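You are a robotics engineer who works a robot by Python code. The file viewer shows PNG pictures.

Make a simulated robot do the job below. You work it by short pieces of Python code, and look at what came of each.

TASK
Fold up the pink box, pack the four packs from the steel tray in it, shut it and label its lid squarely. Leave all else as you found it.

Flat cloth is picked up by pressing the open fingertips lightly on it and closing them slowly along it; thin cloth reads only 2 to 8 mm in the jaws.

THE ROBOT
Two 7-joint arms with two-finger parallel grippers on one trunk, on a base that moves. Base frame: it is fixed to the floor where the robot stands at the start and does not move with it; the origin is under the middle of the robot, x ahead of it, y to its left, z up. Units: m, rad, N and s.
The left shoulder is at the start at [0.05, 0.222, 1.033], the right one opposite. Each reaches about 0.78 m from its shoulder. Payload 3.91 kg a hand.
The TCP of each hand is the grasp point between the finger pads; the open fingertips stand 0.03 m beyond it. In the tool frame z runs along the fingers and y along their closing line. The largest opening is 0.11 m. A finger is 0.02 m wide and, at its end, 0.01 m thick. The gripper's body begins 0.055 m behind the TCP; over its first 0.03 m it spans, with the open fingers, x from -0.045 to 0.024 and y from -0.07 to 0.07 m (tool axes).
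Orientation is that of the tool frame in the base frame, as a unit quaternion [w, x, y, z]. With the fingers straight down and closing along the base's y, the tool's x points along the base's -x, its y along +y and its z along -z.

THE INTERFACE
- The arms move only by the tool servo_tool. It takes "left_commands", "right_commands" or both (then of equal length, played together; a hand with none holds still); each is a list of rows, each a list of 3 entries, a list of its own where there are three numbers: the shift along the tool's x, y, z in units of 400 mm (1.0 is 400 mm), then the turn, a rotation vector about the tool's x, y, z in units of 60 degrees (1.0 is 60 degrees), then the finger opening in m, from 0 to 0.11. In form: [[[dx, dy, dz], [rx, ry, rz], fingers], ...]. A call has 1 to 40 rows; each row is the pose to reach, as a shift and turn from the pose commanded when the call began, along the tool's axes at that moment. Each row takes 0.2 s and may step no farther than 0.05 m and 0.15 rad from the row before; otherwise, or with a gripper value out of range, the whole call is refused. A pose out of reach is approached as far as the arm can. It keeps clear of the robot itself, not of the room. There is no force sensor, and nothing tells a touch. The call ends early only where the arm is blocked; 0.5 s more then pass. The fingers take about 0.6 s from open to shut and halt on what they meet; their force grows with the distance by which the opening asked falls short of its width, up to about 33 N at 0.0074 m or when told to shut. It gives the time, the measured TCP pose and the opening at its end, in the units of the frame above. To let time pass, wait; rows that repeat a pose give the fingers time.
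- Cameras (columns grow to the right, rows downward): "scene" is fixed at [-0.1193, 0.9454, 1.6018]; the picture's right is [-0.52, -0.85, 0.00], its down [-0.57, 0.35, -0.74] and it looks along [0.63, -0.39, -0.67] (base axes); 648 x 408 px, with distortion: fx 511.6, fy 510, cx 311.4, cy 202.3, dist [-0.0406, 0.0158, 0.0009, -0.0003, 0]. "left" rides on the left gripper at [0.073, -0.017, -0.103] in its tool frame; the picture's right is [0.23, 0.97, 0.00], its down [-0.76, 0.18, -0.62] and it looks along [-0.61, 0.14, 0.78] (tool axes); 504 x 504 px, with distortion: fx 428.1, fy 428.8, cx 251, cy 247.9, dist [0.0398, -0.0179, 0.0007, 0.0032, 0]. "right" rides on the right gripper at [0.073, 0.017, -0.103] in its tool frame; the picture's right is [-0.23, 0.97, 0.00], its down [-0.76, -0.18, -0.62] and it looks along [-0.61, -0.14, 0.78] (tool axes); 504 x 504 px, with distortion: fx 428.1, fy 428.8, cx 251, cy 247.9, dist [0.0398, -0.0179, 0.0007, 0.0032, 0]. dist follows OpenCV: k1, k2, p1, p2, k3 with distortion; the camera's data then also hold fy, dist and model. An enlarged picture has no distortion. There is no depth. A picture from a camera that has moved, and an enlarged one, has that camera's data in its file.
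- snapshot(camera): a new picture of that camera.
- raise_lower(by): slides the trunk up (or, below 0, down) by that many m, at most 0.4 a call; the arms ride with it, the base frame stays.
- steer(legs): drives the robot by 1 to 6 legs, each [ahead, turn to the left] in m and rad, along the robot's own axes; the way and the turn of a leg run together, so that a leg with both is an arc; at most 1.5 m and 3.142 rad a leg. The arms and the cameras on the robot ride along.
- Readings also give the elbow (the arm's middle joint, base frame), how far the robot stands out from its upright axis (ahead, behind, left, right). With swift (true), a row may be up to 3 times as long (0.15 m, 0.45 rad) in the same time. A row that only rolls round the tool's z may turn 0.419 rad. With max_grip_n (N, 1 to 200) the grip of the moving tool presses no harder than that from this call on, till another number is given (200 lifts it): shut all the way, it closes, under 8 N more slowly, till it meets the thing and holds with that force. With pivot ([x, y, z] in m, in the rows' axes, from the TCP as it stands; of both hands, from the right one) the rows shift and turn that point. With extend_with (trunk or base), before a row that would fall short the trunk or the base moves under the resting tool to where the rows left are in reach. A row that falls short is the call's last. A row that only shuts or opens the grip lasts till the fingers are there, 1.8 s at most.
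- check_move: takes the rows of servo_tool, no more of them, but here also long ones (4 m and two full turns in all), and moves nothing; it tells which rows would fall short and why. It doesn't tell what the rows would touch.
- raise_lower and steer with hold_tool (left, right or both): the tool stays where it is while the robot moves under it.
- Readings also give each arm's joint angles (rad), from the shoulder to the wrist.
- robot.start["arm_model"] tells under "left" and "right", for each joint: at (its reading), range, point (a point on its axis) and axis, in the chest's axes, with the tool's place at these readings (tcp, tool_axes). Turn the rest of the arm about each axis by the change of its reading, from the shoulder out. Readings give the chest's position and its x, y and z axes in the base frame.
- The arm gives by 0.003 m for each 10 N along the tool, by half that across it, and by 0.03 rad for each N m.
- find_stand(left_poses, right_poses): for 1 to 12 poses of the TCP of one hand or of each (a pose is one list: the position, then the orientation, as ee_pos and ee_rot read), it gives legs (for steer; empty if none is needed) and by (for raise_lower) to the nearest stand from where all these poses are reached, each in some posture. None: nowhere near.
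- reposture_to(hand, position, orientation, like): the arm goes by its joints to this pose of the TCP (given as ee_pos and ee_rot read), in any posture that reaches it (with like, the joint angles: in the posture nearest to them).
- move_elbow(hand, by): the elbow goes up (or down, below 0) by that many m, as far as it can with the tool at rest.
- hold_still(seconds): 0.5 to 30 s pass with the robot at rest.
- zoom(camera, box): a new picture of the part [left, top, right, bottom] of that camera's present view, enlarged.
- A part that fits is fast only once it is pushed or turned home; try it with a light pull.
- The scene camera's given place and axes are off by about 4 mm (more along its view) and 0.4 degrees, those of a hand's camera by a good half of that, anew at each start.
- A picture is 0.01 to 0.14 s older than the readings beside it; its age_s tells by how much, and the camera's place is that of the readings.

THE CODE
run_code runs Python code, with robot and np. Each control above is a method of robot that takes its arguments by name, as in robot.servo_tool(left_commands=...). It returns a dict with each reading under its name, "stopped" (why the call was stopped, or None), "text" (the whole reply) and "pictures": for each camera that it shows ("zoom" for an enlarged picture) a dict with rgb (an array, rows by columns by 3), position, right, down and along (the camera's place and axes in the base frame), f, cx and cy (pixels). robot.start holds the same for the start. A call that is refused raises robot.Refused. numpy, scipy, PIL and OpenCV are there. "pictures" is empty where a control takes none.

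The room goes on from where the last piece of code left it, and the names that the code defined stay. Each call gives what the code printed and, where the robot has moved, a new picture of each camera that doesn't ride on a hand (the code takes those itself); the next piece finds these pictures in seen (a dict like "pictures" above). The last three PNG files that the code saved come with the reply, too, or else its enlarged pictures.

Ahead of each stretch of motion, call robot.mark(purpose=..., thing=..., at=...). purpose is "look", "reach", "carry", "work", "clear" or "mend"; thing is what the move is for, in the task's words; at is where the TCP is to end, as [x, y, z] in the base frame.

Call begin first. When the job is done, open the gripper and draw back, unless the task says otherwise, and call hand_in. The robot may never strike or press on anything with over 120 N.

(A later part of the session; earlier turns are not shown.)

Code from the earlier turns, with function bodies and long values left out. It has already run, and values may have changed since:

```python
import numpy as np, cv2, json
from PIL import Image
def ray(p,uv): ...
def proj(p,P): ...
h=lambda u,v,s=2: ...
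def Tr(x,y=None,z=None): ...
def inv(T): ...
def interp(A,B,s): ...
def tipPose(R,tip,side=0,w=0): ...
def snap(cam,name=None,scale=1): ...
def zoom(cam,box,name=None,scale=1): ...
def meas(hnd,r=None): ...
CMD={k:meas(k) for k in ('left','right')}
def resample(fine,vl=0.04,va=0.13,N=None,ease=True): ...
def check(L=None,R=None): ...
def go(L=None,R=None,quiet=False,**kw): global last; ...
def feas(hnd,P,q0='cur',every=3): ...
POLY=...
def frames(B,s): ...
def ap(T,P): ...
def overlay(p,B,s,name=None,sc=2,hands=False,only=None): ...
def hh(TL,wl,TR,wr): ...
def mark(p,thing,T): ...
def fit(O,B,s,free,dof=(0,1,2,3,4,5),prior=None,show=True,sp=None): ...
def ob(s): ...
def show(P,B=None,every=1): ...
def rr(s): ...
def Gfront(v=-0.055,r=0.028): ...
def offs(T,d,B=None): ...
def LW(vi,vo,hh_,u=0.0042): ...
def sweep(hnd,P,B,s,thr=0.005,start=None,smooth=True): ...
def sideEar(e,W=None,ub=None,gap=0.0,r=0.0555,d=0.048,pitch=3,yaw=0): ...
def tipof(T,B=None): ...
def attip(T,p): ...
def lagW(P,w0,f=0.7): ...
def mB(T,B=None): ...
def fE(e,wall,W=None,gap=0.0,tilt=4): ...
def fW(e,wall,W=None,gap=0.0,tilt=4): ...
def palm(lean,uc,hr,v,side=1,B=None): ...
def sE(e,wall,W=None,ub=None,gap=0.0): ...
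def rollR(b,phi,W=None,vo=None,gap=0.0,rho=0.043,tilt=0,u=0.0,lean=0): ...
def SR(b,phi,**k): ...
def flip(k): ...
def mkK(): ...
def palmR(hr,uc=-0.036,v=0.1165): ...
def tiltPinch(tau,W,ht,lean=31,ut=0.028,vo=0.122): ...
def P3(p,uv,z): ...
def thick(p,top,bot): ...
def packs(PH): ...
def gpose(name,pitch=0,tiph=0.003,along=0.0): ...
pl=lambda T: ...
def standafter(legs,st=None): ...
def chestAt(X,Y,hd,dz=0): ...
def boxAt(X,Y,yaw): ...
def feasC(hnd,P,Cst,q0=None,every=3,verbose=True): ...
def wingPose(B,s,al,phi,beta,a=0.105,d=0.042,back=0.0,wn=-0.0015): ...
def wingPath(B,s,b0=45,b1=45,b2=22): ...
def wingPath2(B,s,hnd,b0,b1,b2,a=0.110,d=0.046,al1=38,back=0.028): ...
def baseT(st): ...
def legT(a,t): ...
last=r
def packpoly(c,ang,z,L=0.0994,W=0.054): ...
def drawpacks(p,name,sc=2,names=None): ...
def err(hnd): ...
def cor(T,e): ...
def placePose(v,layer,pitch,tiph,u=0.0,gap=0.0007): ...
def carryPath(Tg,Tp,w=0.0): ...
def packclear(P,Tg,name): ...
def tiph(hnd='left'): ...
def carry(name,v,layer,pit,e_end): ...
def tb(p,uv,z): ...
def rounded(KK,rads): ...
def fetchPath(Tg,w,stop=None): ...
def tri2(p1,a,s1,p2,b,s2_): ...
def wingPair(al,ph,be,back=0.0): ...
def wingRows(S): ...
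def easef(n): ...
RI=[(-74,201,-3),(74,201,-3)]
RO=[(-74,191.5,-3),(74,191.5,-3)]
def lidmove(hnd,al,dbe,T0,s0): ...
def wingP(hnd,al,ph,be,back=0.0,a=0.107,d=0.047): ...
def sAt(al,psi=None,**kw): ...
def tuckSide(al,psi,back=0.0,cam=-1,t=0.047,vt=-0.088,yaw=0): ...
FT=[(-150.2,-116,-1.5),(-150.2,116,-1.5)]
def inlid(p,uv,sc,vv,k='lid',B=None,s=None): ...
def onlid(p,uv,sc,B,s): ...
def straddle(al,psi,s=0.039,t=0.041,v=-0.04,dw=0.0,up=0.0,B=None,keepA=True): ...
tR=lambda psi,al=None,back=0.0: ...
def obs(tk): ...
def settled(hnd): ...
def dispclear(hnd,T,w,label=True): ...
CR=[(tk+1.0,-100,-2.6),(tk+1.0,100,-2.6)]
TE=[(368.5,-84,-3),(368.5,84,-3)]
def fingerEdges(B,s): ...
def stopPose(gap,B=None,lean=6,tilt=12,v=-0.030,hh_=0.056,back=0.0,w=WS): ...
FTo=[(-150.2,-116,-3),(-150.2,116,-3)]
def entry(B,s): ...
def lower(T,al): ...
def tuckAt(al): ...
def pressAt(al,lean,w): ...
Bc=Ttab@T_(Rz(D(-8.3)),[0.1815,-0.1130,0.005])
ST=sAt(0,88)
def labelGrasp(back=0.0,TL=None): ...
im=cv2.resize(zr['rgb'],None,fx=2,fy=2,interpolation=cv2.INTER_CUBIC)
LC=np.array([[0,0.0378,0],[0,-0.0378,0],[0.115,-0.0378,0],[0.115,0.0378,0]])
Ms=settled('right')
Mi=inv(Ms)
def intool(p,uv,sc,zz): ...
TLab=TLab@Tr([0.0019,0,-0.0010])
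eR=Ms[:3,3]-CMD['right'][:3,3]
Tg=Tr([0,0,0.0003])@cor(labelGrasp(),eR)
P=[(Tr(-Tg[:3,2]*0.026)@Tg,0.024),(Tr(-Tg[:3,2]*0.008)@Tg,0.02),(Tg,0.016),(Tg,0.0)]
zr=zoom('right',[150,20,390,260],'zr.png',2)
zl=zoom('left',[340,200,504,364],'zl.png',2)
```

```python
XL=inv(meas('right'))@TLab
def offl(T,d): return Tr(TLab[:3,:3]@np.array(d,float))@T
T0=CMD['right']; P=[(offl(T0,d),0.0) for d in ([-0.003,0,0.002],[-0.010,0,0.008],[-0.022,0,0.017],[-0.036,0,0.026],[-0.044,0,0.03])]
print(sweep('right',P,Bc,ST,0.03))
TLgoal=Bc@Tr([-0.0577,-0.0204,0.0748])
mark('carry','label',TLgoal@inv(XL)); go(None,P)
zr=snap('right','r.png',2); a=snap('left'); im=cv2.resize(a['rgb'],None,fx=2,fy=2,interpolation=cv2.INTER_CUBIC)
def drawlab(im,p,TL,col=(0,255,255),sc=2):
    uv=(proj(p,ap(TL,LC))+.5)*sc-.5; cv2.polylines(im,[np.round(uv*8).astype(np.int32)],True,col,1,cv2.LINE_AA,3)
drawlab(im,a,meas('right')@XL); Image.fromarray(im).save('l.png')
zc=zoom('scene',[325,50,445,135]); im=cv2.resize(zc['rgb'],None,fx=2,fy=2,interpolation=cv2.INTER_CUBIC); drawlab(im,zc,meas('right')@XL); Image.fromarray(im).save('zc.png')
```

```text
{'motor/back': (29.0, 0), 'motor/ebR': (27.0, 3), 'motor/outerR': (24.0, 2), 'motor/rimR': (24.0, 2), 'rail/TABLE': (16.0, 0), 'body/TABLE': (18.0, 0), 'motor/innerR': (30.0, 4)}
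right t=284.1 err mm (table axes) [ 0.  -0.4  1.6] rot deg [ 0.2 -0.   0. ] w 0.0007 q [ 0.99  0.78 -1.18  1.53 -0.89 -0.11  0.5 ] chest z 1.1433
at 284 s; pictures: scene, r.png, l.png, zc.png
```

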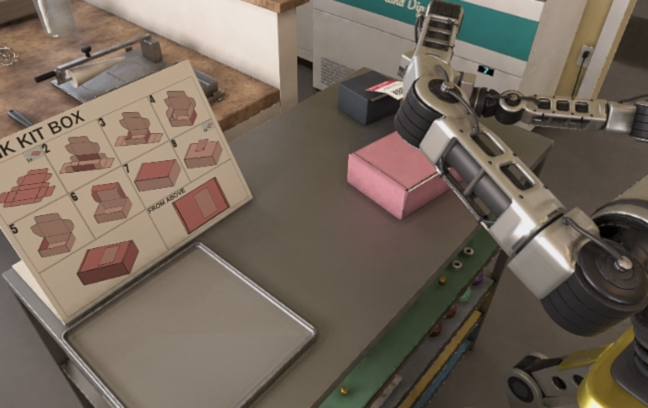

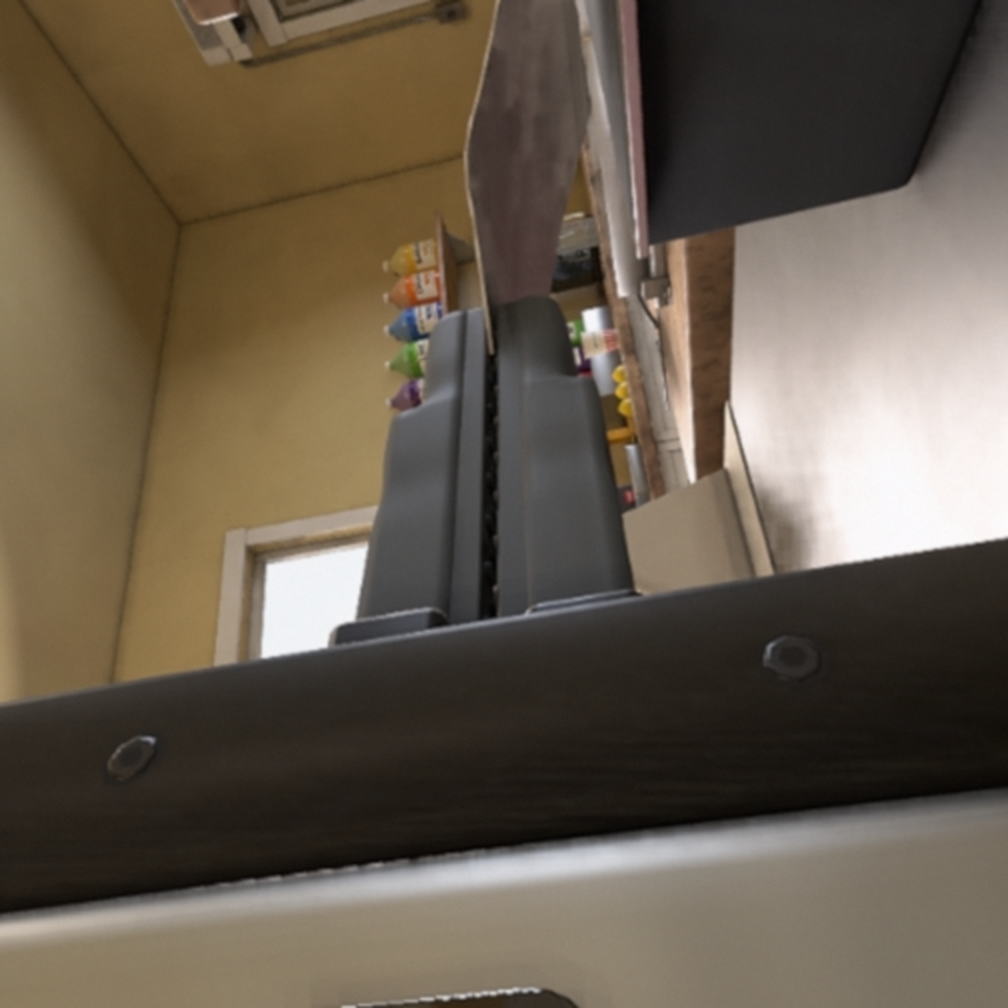

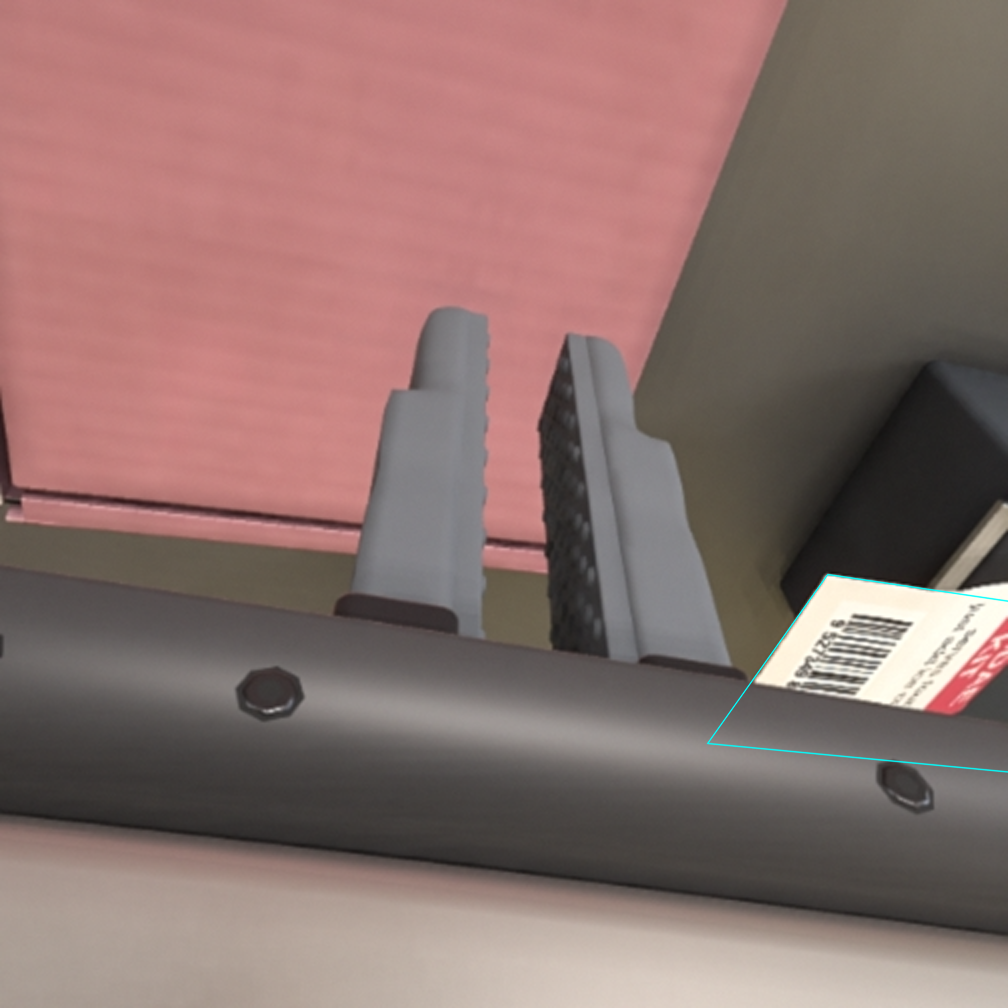

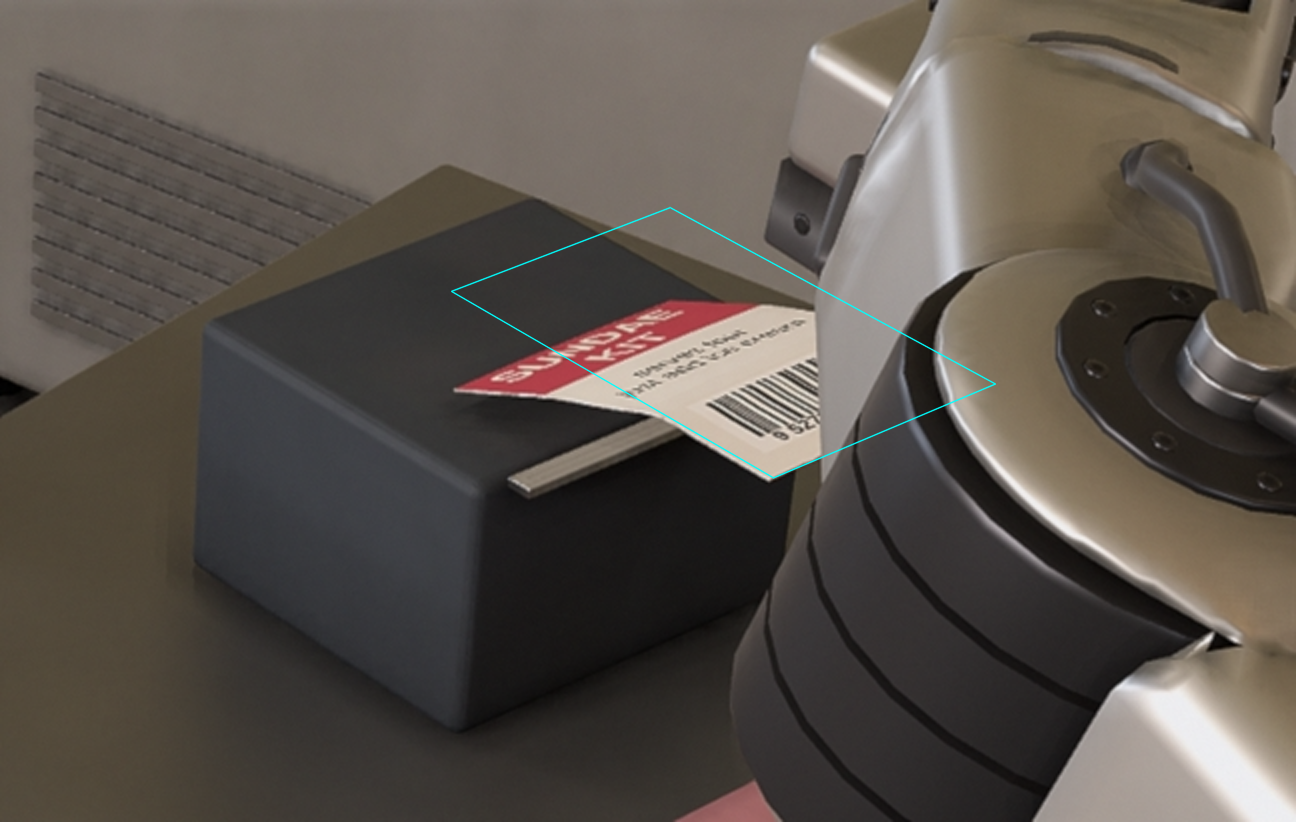

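```python
def onside(p,uv,sc,TL,y=0.0378):
    Fi=inv(TL); o,v=ray(p,h(*uv,sc)); o=ap(Fi,o)[0]; v=Fi[:3,:3]@v; return ((o+v*(y-o[1])/v[1])*1000).round(1)
TLn=meas('right')@XL
for uv in ((772,480),(652,415),(553,398),(455,390)): print(onside(zc,uv,2,TLn))
for uv in ((670,301),(758,304)): print(onside(zc,uv,2,TLn,-0.0378))
for uv in ((493,345),(466,152),(497,0)): print('R',onside(zr,uv,2,TLn,-0.0378))
print((inv(TLab)@TLn)[:3,3]*1000)
```

```text
[ 0.2 37.8 -0.8]
[41.4 37.8 -2. ]
[ 75.5  37.8 -12.5]
[110.6  37.8 -25.9]
[111.2 -37.8 -25.1]
[ 80.4 -37.8 -12.9]
R [  3.4 -37.8   1.2]
R [ 39.5 -37.8   1.4]
R [ 69.2 -37.8  -7.4]
[-44.6069   0.8463  31.1   ]
at 284 s; pictures: none, as the robot has not moved
```

```python
zs=zoom('scene',[335,120,490,230]); zl=zoom('left',[0,0,420,420])
Image.fromarray(cv2.resize(zs['rgb'],None,fx=2,fy=2,interpolation=cv2.INTER_CUBIC)).save('zs.png')
HG=[(151.3,-100,-3),(151.3,100,-3)]
O=[(a,2,'lid',HG,(787,0)),(a,2,'lid',HG,(637,390)),(a,2,'rimR',RI,(60,500)),(a,2,'rimR',RI,(540,549)),(a,2,'rimR',RO,(60,526)),(a,2,'rimR',RO,(540,572)),(a,2,'rimR',(-74.3,201,-3),(23,497)),(a,2,'lid',(302,-108,-2.5),(12,486))]
B2,s2=fit(O,Bc,ST,[],dof=(0,1,5))
Bc=B2.copy()
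TLgoal=Bc@Tr([-0.0577,-0.0204,0.0748]); eR=np.array([0,0,0.0012])
Thov=cor(TLgoal@Tr([0.0044,0,0.036])@inv(XL),eR); T0=CMD['right']
K1=tipPose(interp(T0,Thov,0.3)[:3,:3],ap(Bc,[0.09,-0.142,0.116])[0]); K2=tipPose(interp(T0,Thov,0.8)[:3,:3],ap(Bc,[-0.048,-0.135,0.116])[0])
P=resample(rounded([(T0,0),(K1,0),(K2,0),(Thov,0)],(0.02,0.04)),vl=0.03)
show(P); print(sweep('right',P,Bc,ST,0.03)); print(min(hh(meas('left'),0.012,T,0.001) for T,w in P)); check(None,P); _=feas('right',P,every=4)
```

```text
lid [ 151.3 -100.    -3.   151.3  100.    -3. ] 0.5
  lid [ 151.3 -100.    -3.   151.3  100.    -3. ] 0.7
  rimR [-74. 201.  -3.  74. 201.  -3.] 0.3
  rimR [-74. 201.  -3.  74. 201.  -3.] 0.4
  rimR [-74.  191.5  -3.   74.  191.5  -3. ] 0.2
  rimR [-74.  191.5  -3.   74.  191.5  -3. ] 0.5
  rimR [-74.3 201.   -3. ] 2.8
  lid [ 302.  -108.    -2.5] 0.5
box in table frame mm [ 178.9 -107.6    5. ] rot deg [ 0.  0. -8.] {}
0 [ 126. -143.  106.] z [0.87 0.5  0.  ] x [ 0.5  -0.87 -0.  ] w 0.000
1 [  97. -142.  113.] z [0.86 0.51 0.  ] x [ 0.51 -0.86 -0.  ] w 0.000
2 [  68. -141.  116.] z [0.86 0.52 0.  ] x [ 0.52 -0.86 -0.  ] w 0.000
3 [  38. -139.  116.] z [0.85 0.52 0.  ] x [ 0.52 -0.85 -0.  ] w 0.000
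4 [   8. -138.  116.] z [0.85 0.53 0.  ] x [ 0.53 -0.85 -0.  ] w 0.000
5 [ -22. -135.  116.] z [0.85 0.53 0.  ] x [ 0.53 -0.85 -0.  ] w 0.000
6 [ -43. -116.  115.] z [0.84 0.54 0.  ] x [ 0.54 -0.84 -0.  ] w 0.000
7 [-45. -86. 113.] z [0.84 0.54 0.  ] x [ 0.54 -0.84 -0.  ] w 0.000
8 [-43. -56. 111.] z [0.84 0.54 0.  ] x [ 0.54 -0.84 -0.  ] w 0.000
9 [-42. -41. 110.] z [0.84 0.55 0.  ] x [ 0.55 -0.84 -0.  ] w 0.000
{'motor/outerR': (29.0, 0), 'motor/rimR': (29.0, 0), 'fing+1/outerR': (25.0, 7), 'fing+1/rimR': (24.0, 7), 'fing+1/front': (21.0, 9), 'fing+1/lid': (21.0, 9), 'fing+1/tuck': (19.0, 9), 'fing+1/wingR': (24.0, 7), 'fing+1/efR': (27.0, 7), 'fing+1/innerR': (24.0, 7), 'tip+1/lid': (26.0, 9), 'tip+1/tuck': (24.0, 9), 'tip+1/wingR': (29.0, 7), 'tip+1/rimR': (30.0, 7), 'tip+1/innerR': (30.0, 7), 'tip+1/front': (29.0, 8), 'rail/front': (19.0, 9), 'rail/efR': (20.0, 9), 'rail/outerR': (21.0, 9), 'rail/rimR': (25.0, 9), 'rail/innerR': (25.0, 9), 'rail/tuck': (26.0, 9), 'rail/lid': (29.0, 9)}
0.05413911087979729
every row is in reach
        0 [ 1.01  0.84 -1.23  1.61 -0.83 -0.16  0.46] mg 0.90 jump 0.00 elb [ 0.23  0.43 -0.11]
        4 [ 0.97  1.14 -1.34  2.11 -0.75 -0.38  0.4 ] mg 0.40 jump 0.14 elb [ 0.17  0.48 -0.08]
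        8 [ 0.91  0.98 -1.39  2.29 -0.57 -0.66  0.07] mg 0.22 jump 0.11 elb [ 0.2   0.46 -0.11]
        9 [ 0.93  0.92 -1.41  2.28 -0.55 -0.7   0.04] mg 0.23 jump 0.06 elb [ 0.21  0.45 -0.12]
at 284 s; pictures: scene, zs.png
```

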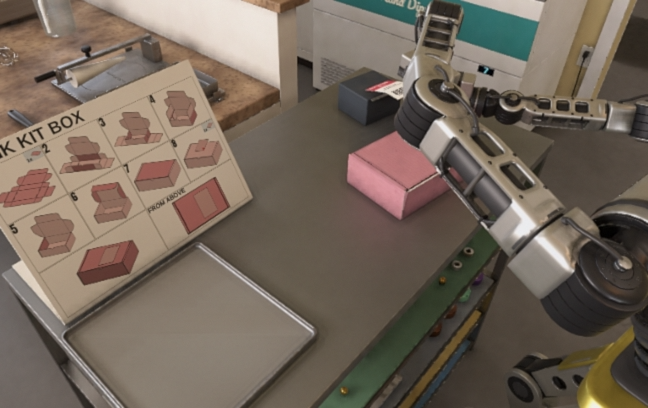

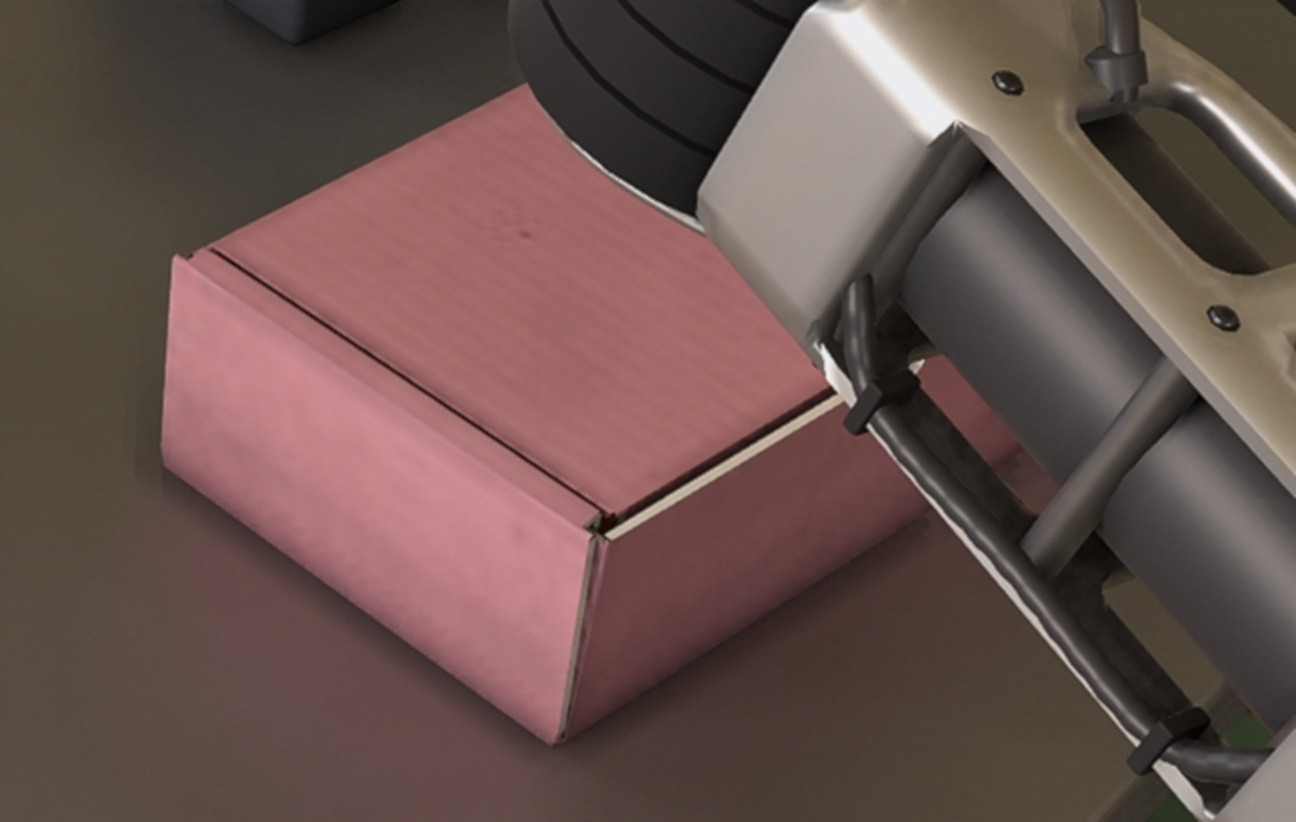

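```python
OS=[(zs,2,'outerL',(78.5,193,-3),(175,256)),(zs,2,'outerL',(-78.5,193,-1.5),(595,536)),(zs,2,'outerL',(-78.5,120,-3),(556,745)),(zs,2,'outerL',(78.5,120,-3),(163,465)),
    (zs,2,'lid',(302,108,-2.5),(612,515)),(zs,2,'lid',HG,(520,88)),(zs,2,'lid',HG,(240,235)),(zs,2,'front',FT,(622,531)),(zs,2,'front',FT,(835,402))]
B3,s3=fit(O+OS,Bc,ST,['lid','front'],dof=(0,1,2,5))
Bc=B3.copy(); ST.update(lid=s3['lid'],front=s3['front'])
TLgoal=Bc@Tr([-0.0577,-0.0204,0.0748])
Thov=cor(TLgoal@Tr([0.0044,0,0.040])@inv(XL),eR)
K1=tipPose(interp(T0,Thov,0.3)[:3,:3],ap(Bc,[0.09,-0.142,0.117])[0]); K2=tipPose(interp(T0,Thov,0.8)[:3,:3],ap(Bc,[-0.048,-0.135,0.117])[0])
P=resample(rounded([(T0,0),(K1,0),(K2,0),(Thov,0)],(0.02,0.04)),vl=0.028)
print((ap(inv(Bc)@meas('left'),[0,0,0.03])[0]*1000).round(1), min(v[0] for v in sweep('right',P,Bc,ST,0.03).values()))
go(None,P)
a=snap('left'); im=overlay(a,Bc,ST,None,2,only=['lid','rimR']); drawlab(im,a,TLgoal,(0,255,0)); Image.fromarray(im).save('l.png')
b=snap('right','r.png',2); zc=zoom('scene',[335,100,490,230],'zc.png',2)
```

```text
lid [ 151.3 -100.    -3.   151.3  100.    -3. ] 1.3
  lid [ 151.3 -100.    -3.   151.3  100.    -3. ] 0.1
  rimR [-74. 201.  -3.  74. 201.  -3.] 0.4
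  rimR [-74. 201.  -3.  74. 201.  -3.] 1.6
  rimR [-74.  191.5  -3.   74.  191.5  -3. ] 0.1
  rimR [-74.  191.5  -3.   74.  191.5  -3. ] 1.3
  rimR [-74.3 201.   -3. ] 1.8
  lid [ 302.  -108.    -2.5] 1.8
  outerL [ 78.5 193.   -3. ] 1.9
  outerL [-78.5 193.   -1.5] 2.1
  outerL [-78.5 120.   -3. ] 2.8
  outerL [ 78.5 120.   -3. ] 0.6
  lid [302.  108.   -2.5] 0.8
  lid [ 151.3 -100.    -3.   151.3  100.    -3. ] 0.8
  lid [ 151.3 -100.    -3.   151.3  100.    -3. ] 2.4
  front [-150.2 -116.    -1.5 -150.2  116.    -1.5] 0.3
  front [-150.2 -116.    -1.5 -150.2  116.    -1.5] 0.3
box in table frame mm [ 180.  -112.5    1.3] rot deg [ 0.   0.  -9.2] {'lid': np.float64(91.4), 'front': np.float64(88.2)}
[ 30.2 -18.6 127.6] 20.0
right t=286.8 err mm (table axes) [2.6 3.  2.7] rot deg [-0.   0.1 -0.1] w 0.0007 q [ 1.04  0.92 -1.51  2.28 -0.55 -0.76  0.1 ] chest z 1.1406
at 287 s; pictures: scene, l.png, r.png, zc.png
```

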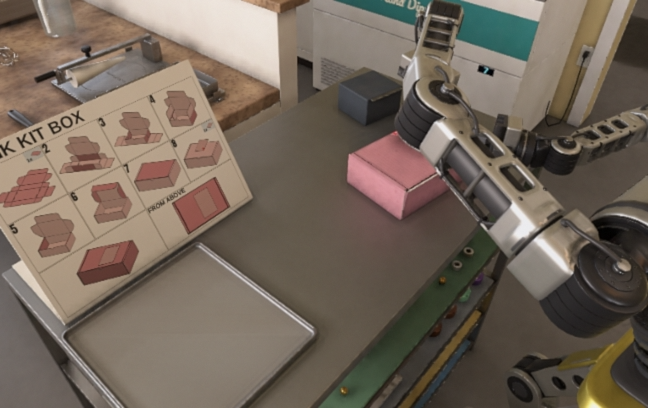

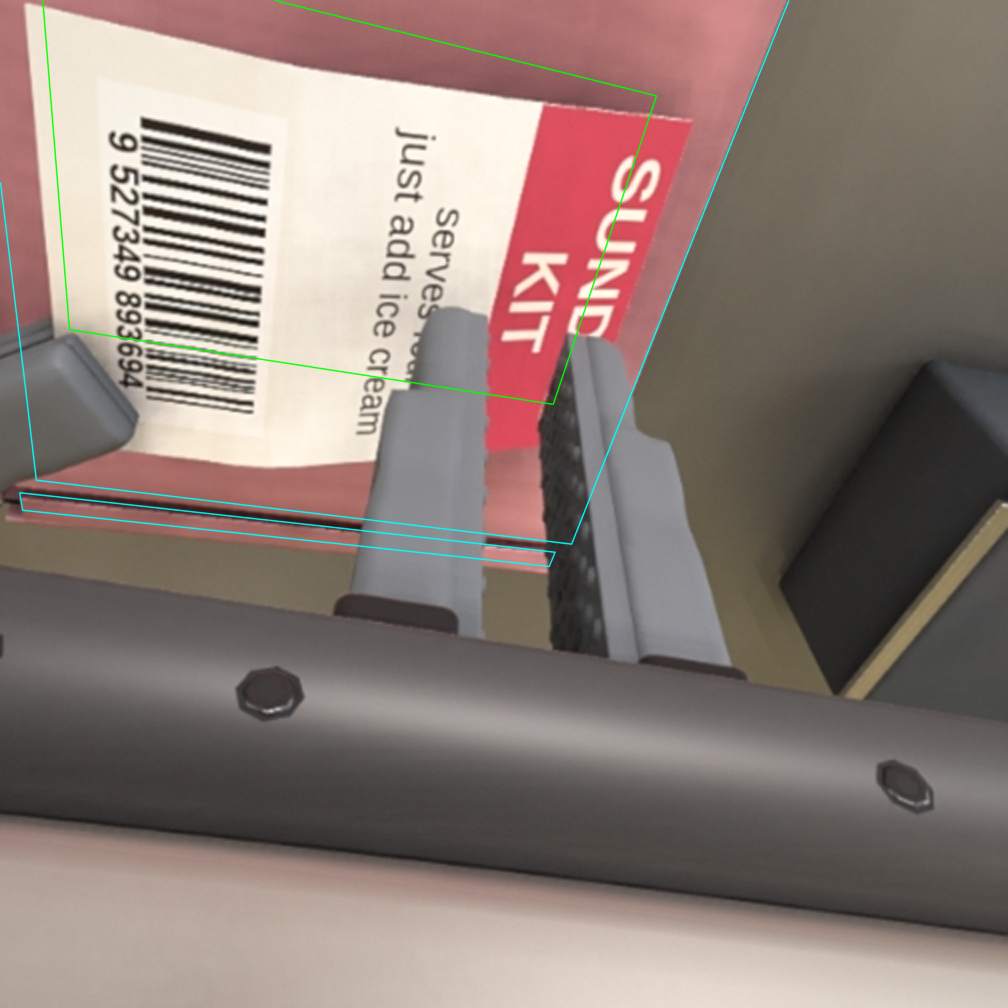

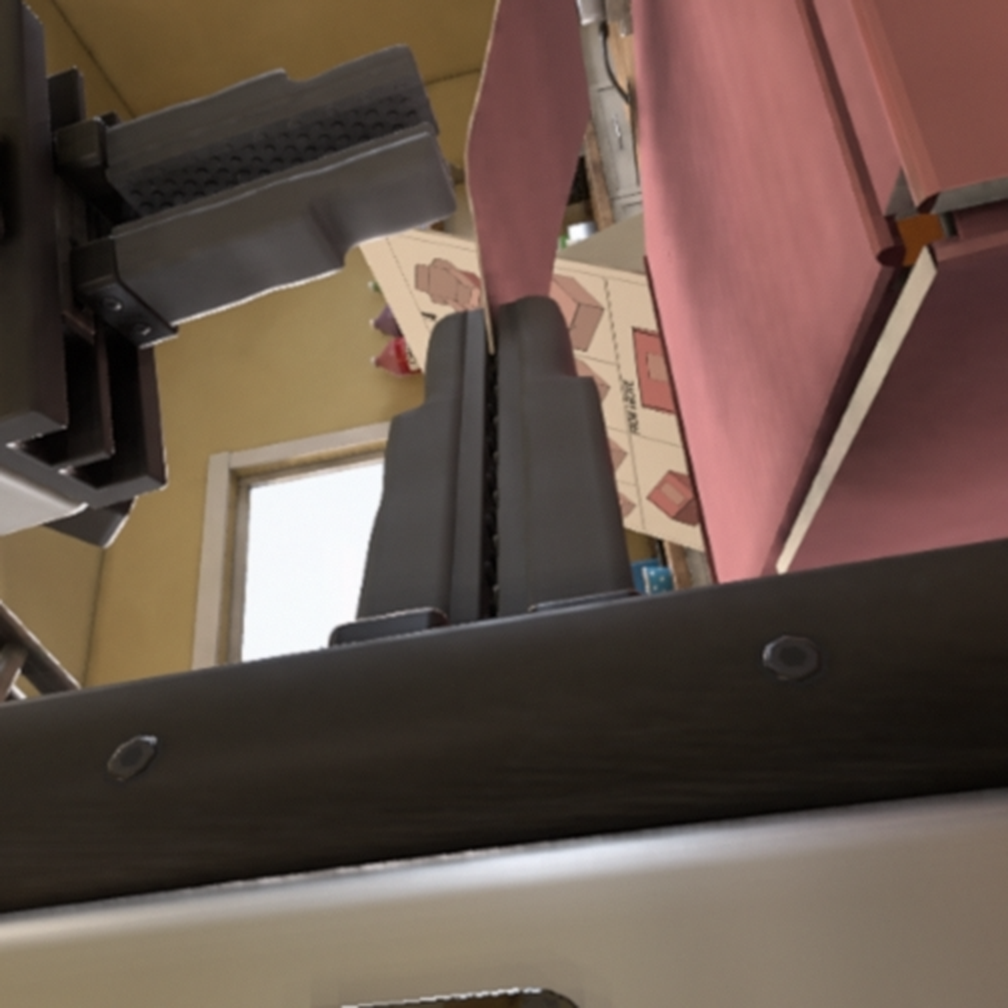

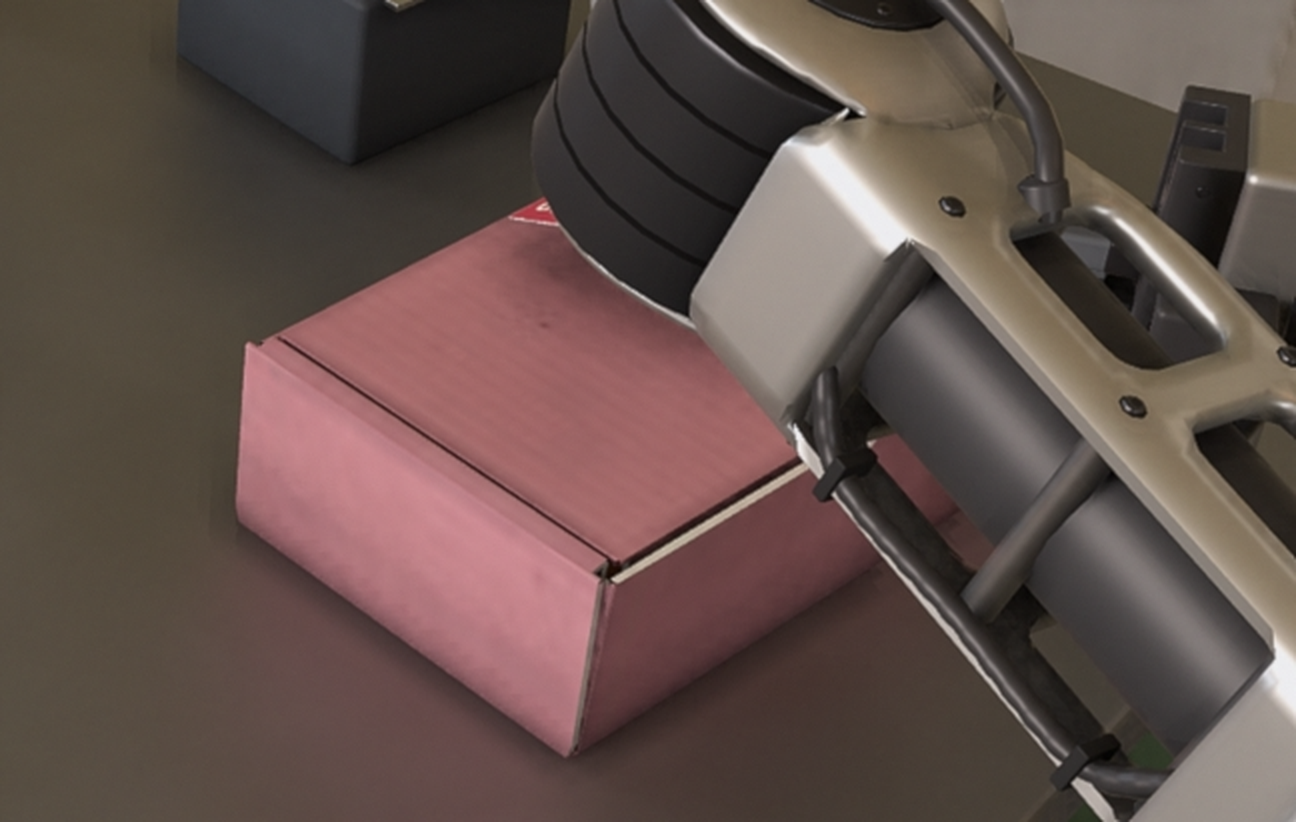

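```python
zl=zoom('left',[0,0,400,400],'zl.png',2); zr=zoom('right',[204,0,504,300],'zr.png',2)
```

```text
at 287 s; pictures: zl.png, zr.png
```

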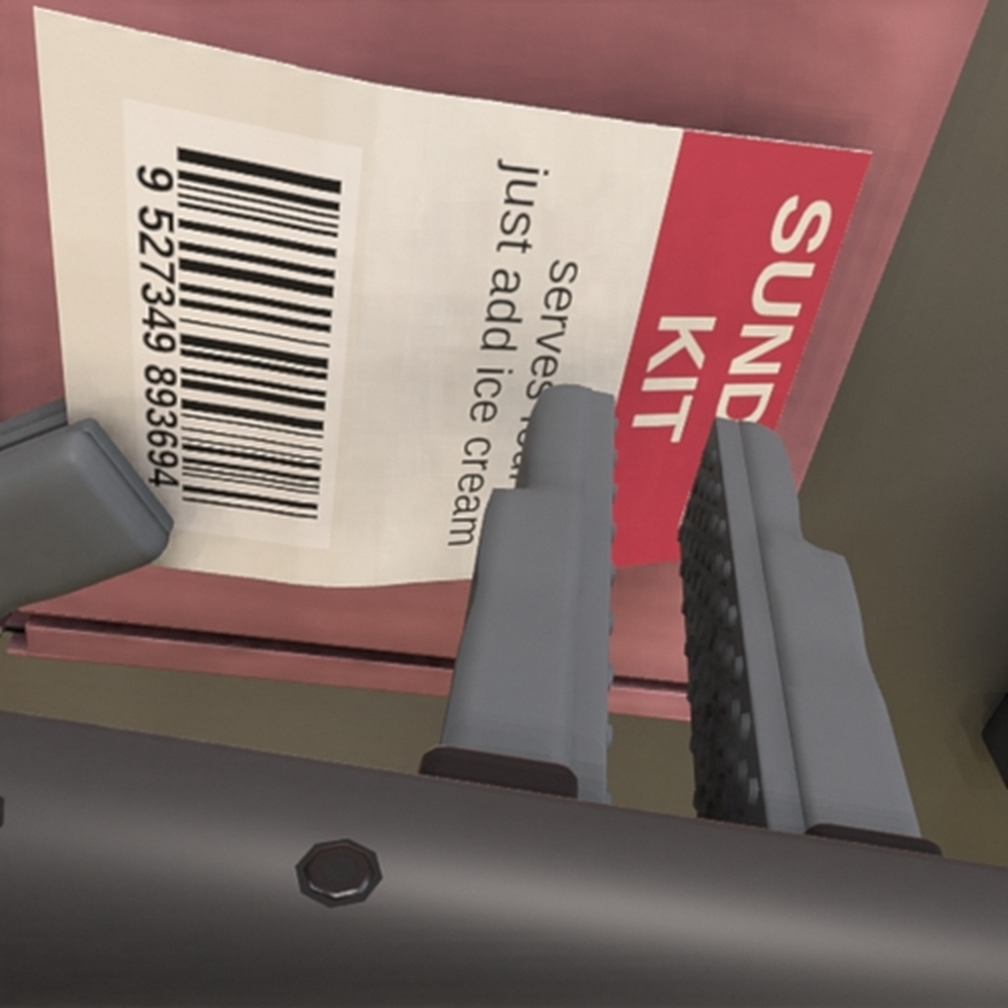

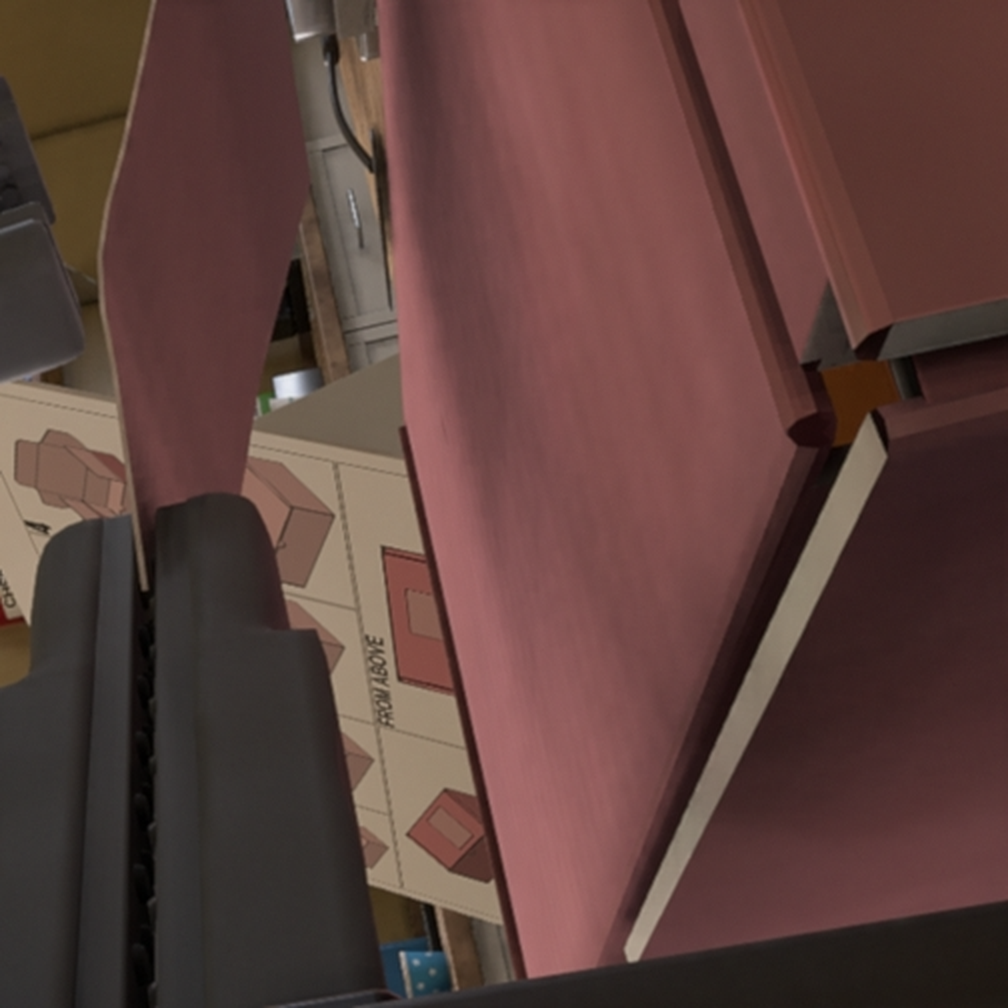

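```python
print(RI,RO,FT,FTo,HG,CR,TE)
print(ST)
a=snap('left','a.png',2); b=snap('right','b.png',2); c=snap('scene','c.png',2)
print(POLY.keys())
for k in POLY: print(k,(np.array(POLY[k])*1000).round(1).tolist())
```

```text
[(-74, 201, -3), (74, 201, -3)] [(-74, 191.5, -3), (74, 191.5, -3)] [(-150.2, -116, -1.5), (-150.2, 116, -1.5)] [(-150.2, -116, -3), (-150.2, 116, -3)] [(151.3, -100, -3), (151.3, 100, -3)] [(302.0, -100, -2.6), (302.0, 100, -2.6)] [(368.5, -84, -3), (368.5, 84, -3)]
{'front': np.float64(88.21897310856329), 'back': 89.0, 'lid': np.float64(91.42071286197782), 'tuck': 88, 'wingL': np.float64(89.358471896887), 'wingR': np.float64(89.86105523582074), 'ebL': np.float64(92.04030029068872), 'ebR': 90.0, 'efL': 90, 'efR': 90.0, 'outerL': 90.5, 'outerR': 90.5, 'rimL': 86.0, 'rimR': 86.0, 'innerL': 93.0, 'innerR': 93.0}
dict_keys(['floor', 'front', 'back', 'lid', 'tuck', 'wing', 'eb', 'ef', 'outer', 'rim', 'inner', 'outerlong'])
floor [[-76.7, -120.0, 0.0], [76.7, -120.0, 0.0], [76.7, 120.0, 0.0], [-76.7, 120.0, 0.0]]
front [[-76.7, -116.0, 0.0], [-150.2, -116.0, 0.0], [-150.2, 116.0, 0.0], [-76.7, 116.0, 0.0]]
back [[76.7, -116.0, 0.0], [151.0, -116.0, 0.0], [151.0, 116.0, 0.0], [76.7, 116.0, 0.0]]
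lid [[151.0, -108.0, 0.0], [299.0, -108.0, 0.0], [299.0, 108.0, 0.0], [151.0, 108.0, 0.0]]
tuck [[299.0, -104.0, 0.0], [350.0, -104.0, 0.0], [363.0, -97.0, 0.0], [368.5, -84.0, 0.0], [368.5, 84.0, 0.0], [363.0, 97.0, 0.0], [350.0, 104.0, 0.0], [299.0, 104.0, 0.0]]
wing [[153.0, 108.0, 0.0], [156.0, 120.0, 0.0], [168.0, 139.0, 0.0], [181.0, 150.0, 0.0], [217.0, 171.8, 0.0], [272.0, 171.8, 0.0], [294.0, 108.0, 0.0]]
eb [[80.0, 116.0, 0.0], [80.0, 184.0, 0.0], [84.0, 188.3, 0.0], [132.0, 188.3, 0.0], [145.0, 163.0, 0.0], [148.0, 116.0, 0.0]]
ef [[-80.0, 116.0, 0.0], [-80.0, 184.0, 0.0], [-84.0, 188.3, 0.0], [-132.0, 188.3, 0.0], [-145.0, 163.0, 0.0], [-148.0, 116.0, 0.0]]
outer [[-78.5, 120.0, 0.0], [78.5, 120.0, 0.0], [78.5, 193.0, 0.0], [-78.5, 193.0, 0.0]]
rim [[-74.3, 193.0, 0.0], [74.3, 193.0, 0.0], [74.3, 199.5, 0.0], [-74.3, 199.5, 0.0]]
inner [[-74.3, 199.5, 0.0], [74.3, 199.5, 0.0], [71.5, 270.0, 0.0], [-71.5, 270.0, 0.0]]
outerlong [[-78.5, 120.0, 0.0], [78.5, 120.0, 0.0], [78.5, 273.0, 0.0], [-78.5, 273.0, 0.0]]
at 287 s; pictures: a.png, b.png, c.png
```

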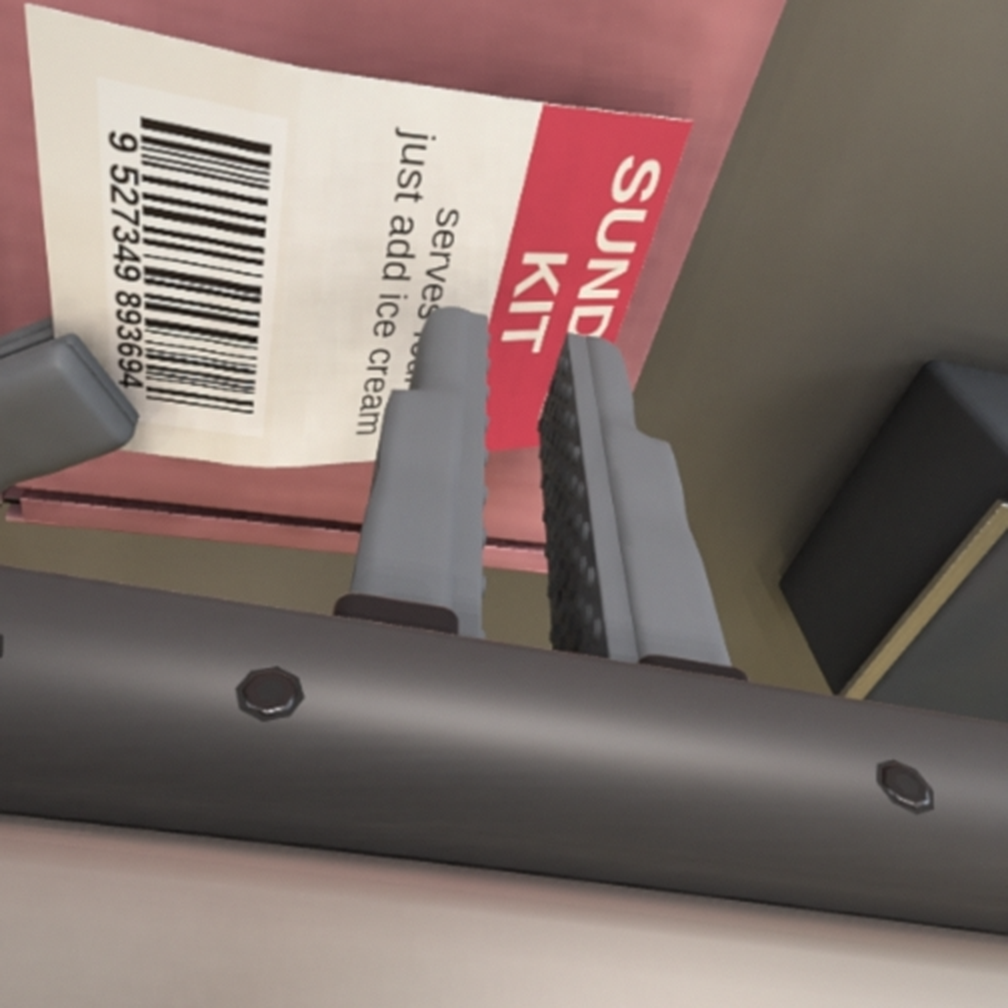

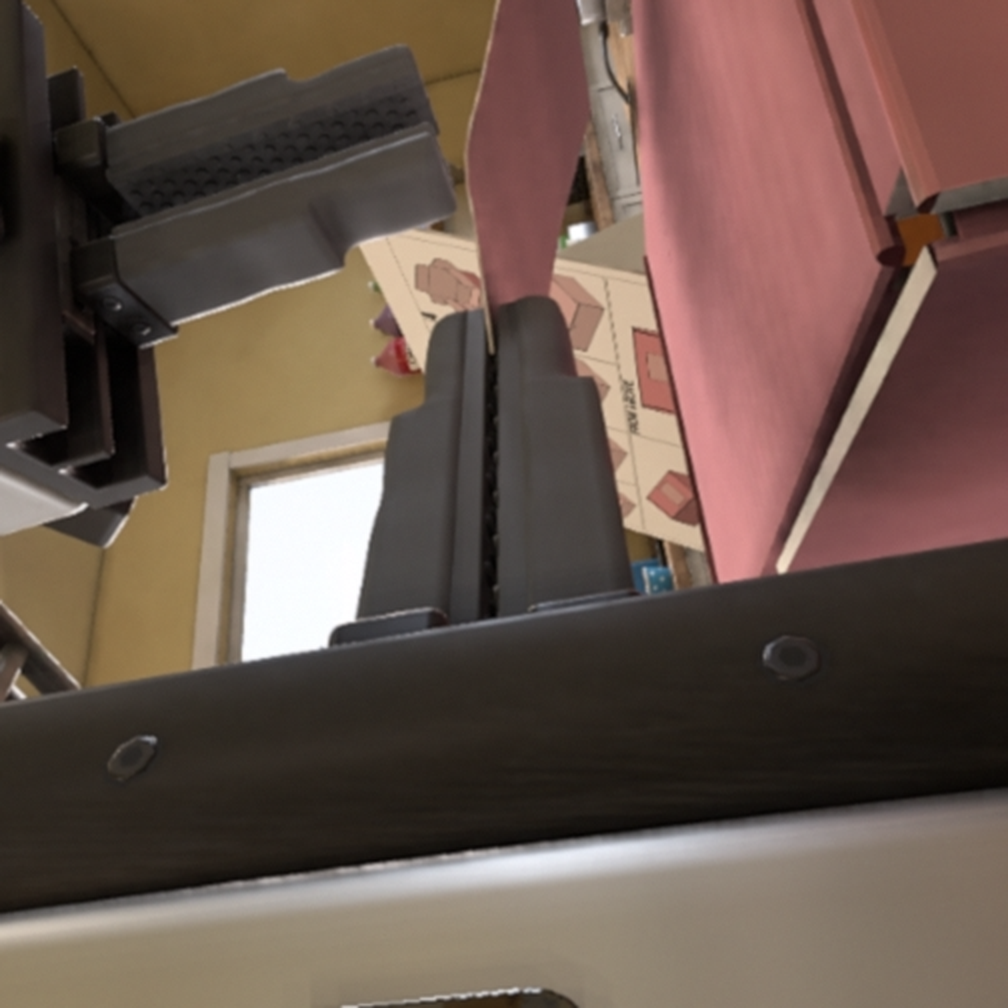

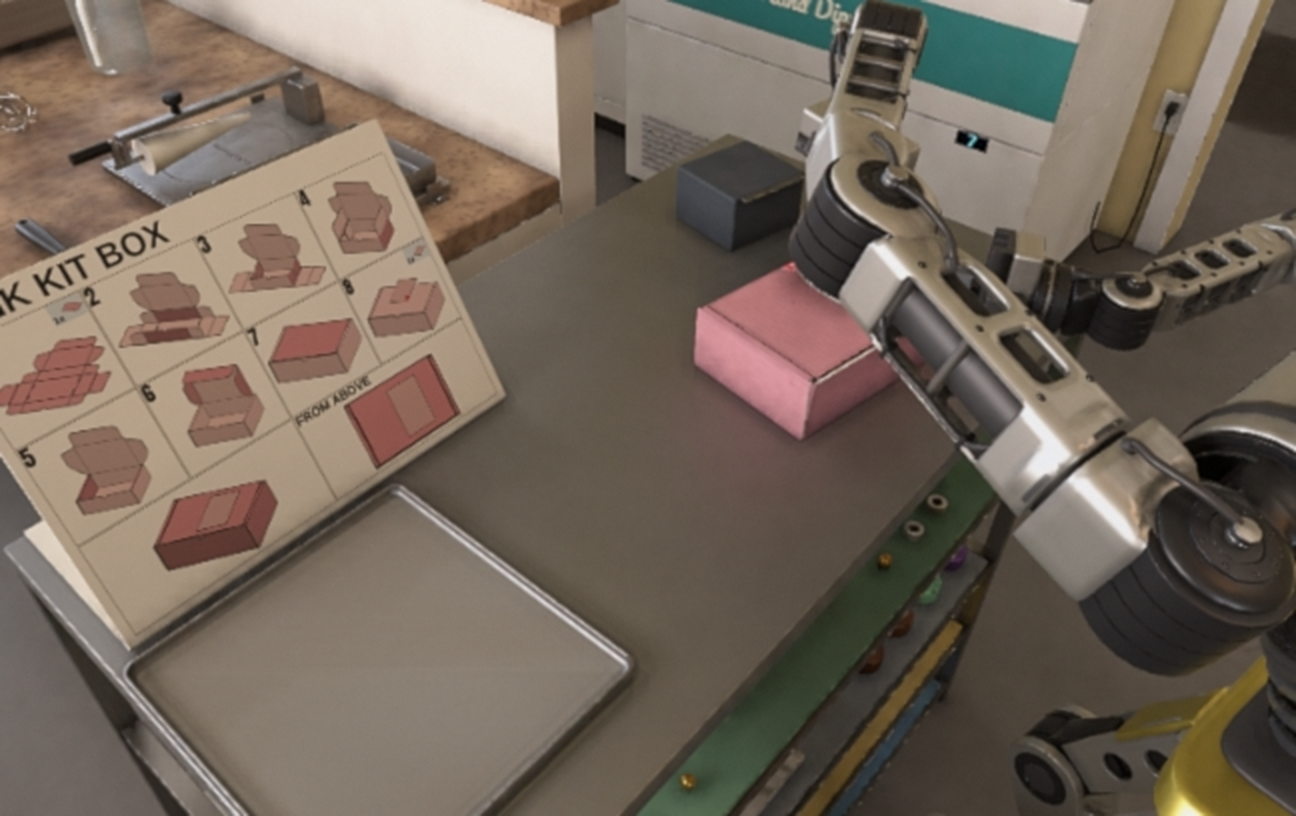

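```python
RIo=[(-74,199.5,-3),(74,199.5,-3)]
OL=[(zl,2,'lid',HG,(988,0)),(zl,2,'lid',HG,(803,485)),
    (zl,2,'rimR',RI,(60,627)),(zl,2,'rimR',RI,(680,691)),(zl,2,'rimR',RO,(60,660)),(zl,2,'rimR',RO,(685,720))]
print(frames(Bc,ST).keys())
for p,nm in ((a,'oa.png'),(b,'ob.png')):
    im=overlay(p,Bc,ST,None,2,only=['lid','front','rimR','rimL','outerR'])
    drawlab(im,p,TLgoal,(0,255,0)); Image.fromarray(im).save(nm)
im=overlay(zl,Bc,ST,None,2,only=['lid','front','rimR','rimL','outerR']); drawlab(im,zl,TLgoal,(0,255,0)); Image.fromarray(im).save('oz.png')
```

```text
dict_keys(['floor', 'front', 'back', 'lid', 'tuck', 'wingL', 'ebL', 'efL', 'outerL', 'rimL', 'innerL', 'wingR', 'ebR', 'efR', 'outerR', 'rimR', 'innerR'])
at 287 s; pictures: oa.png, ob.png, oz.png
```

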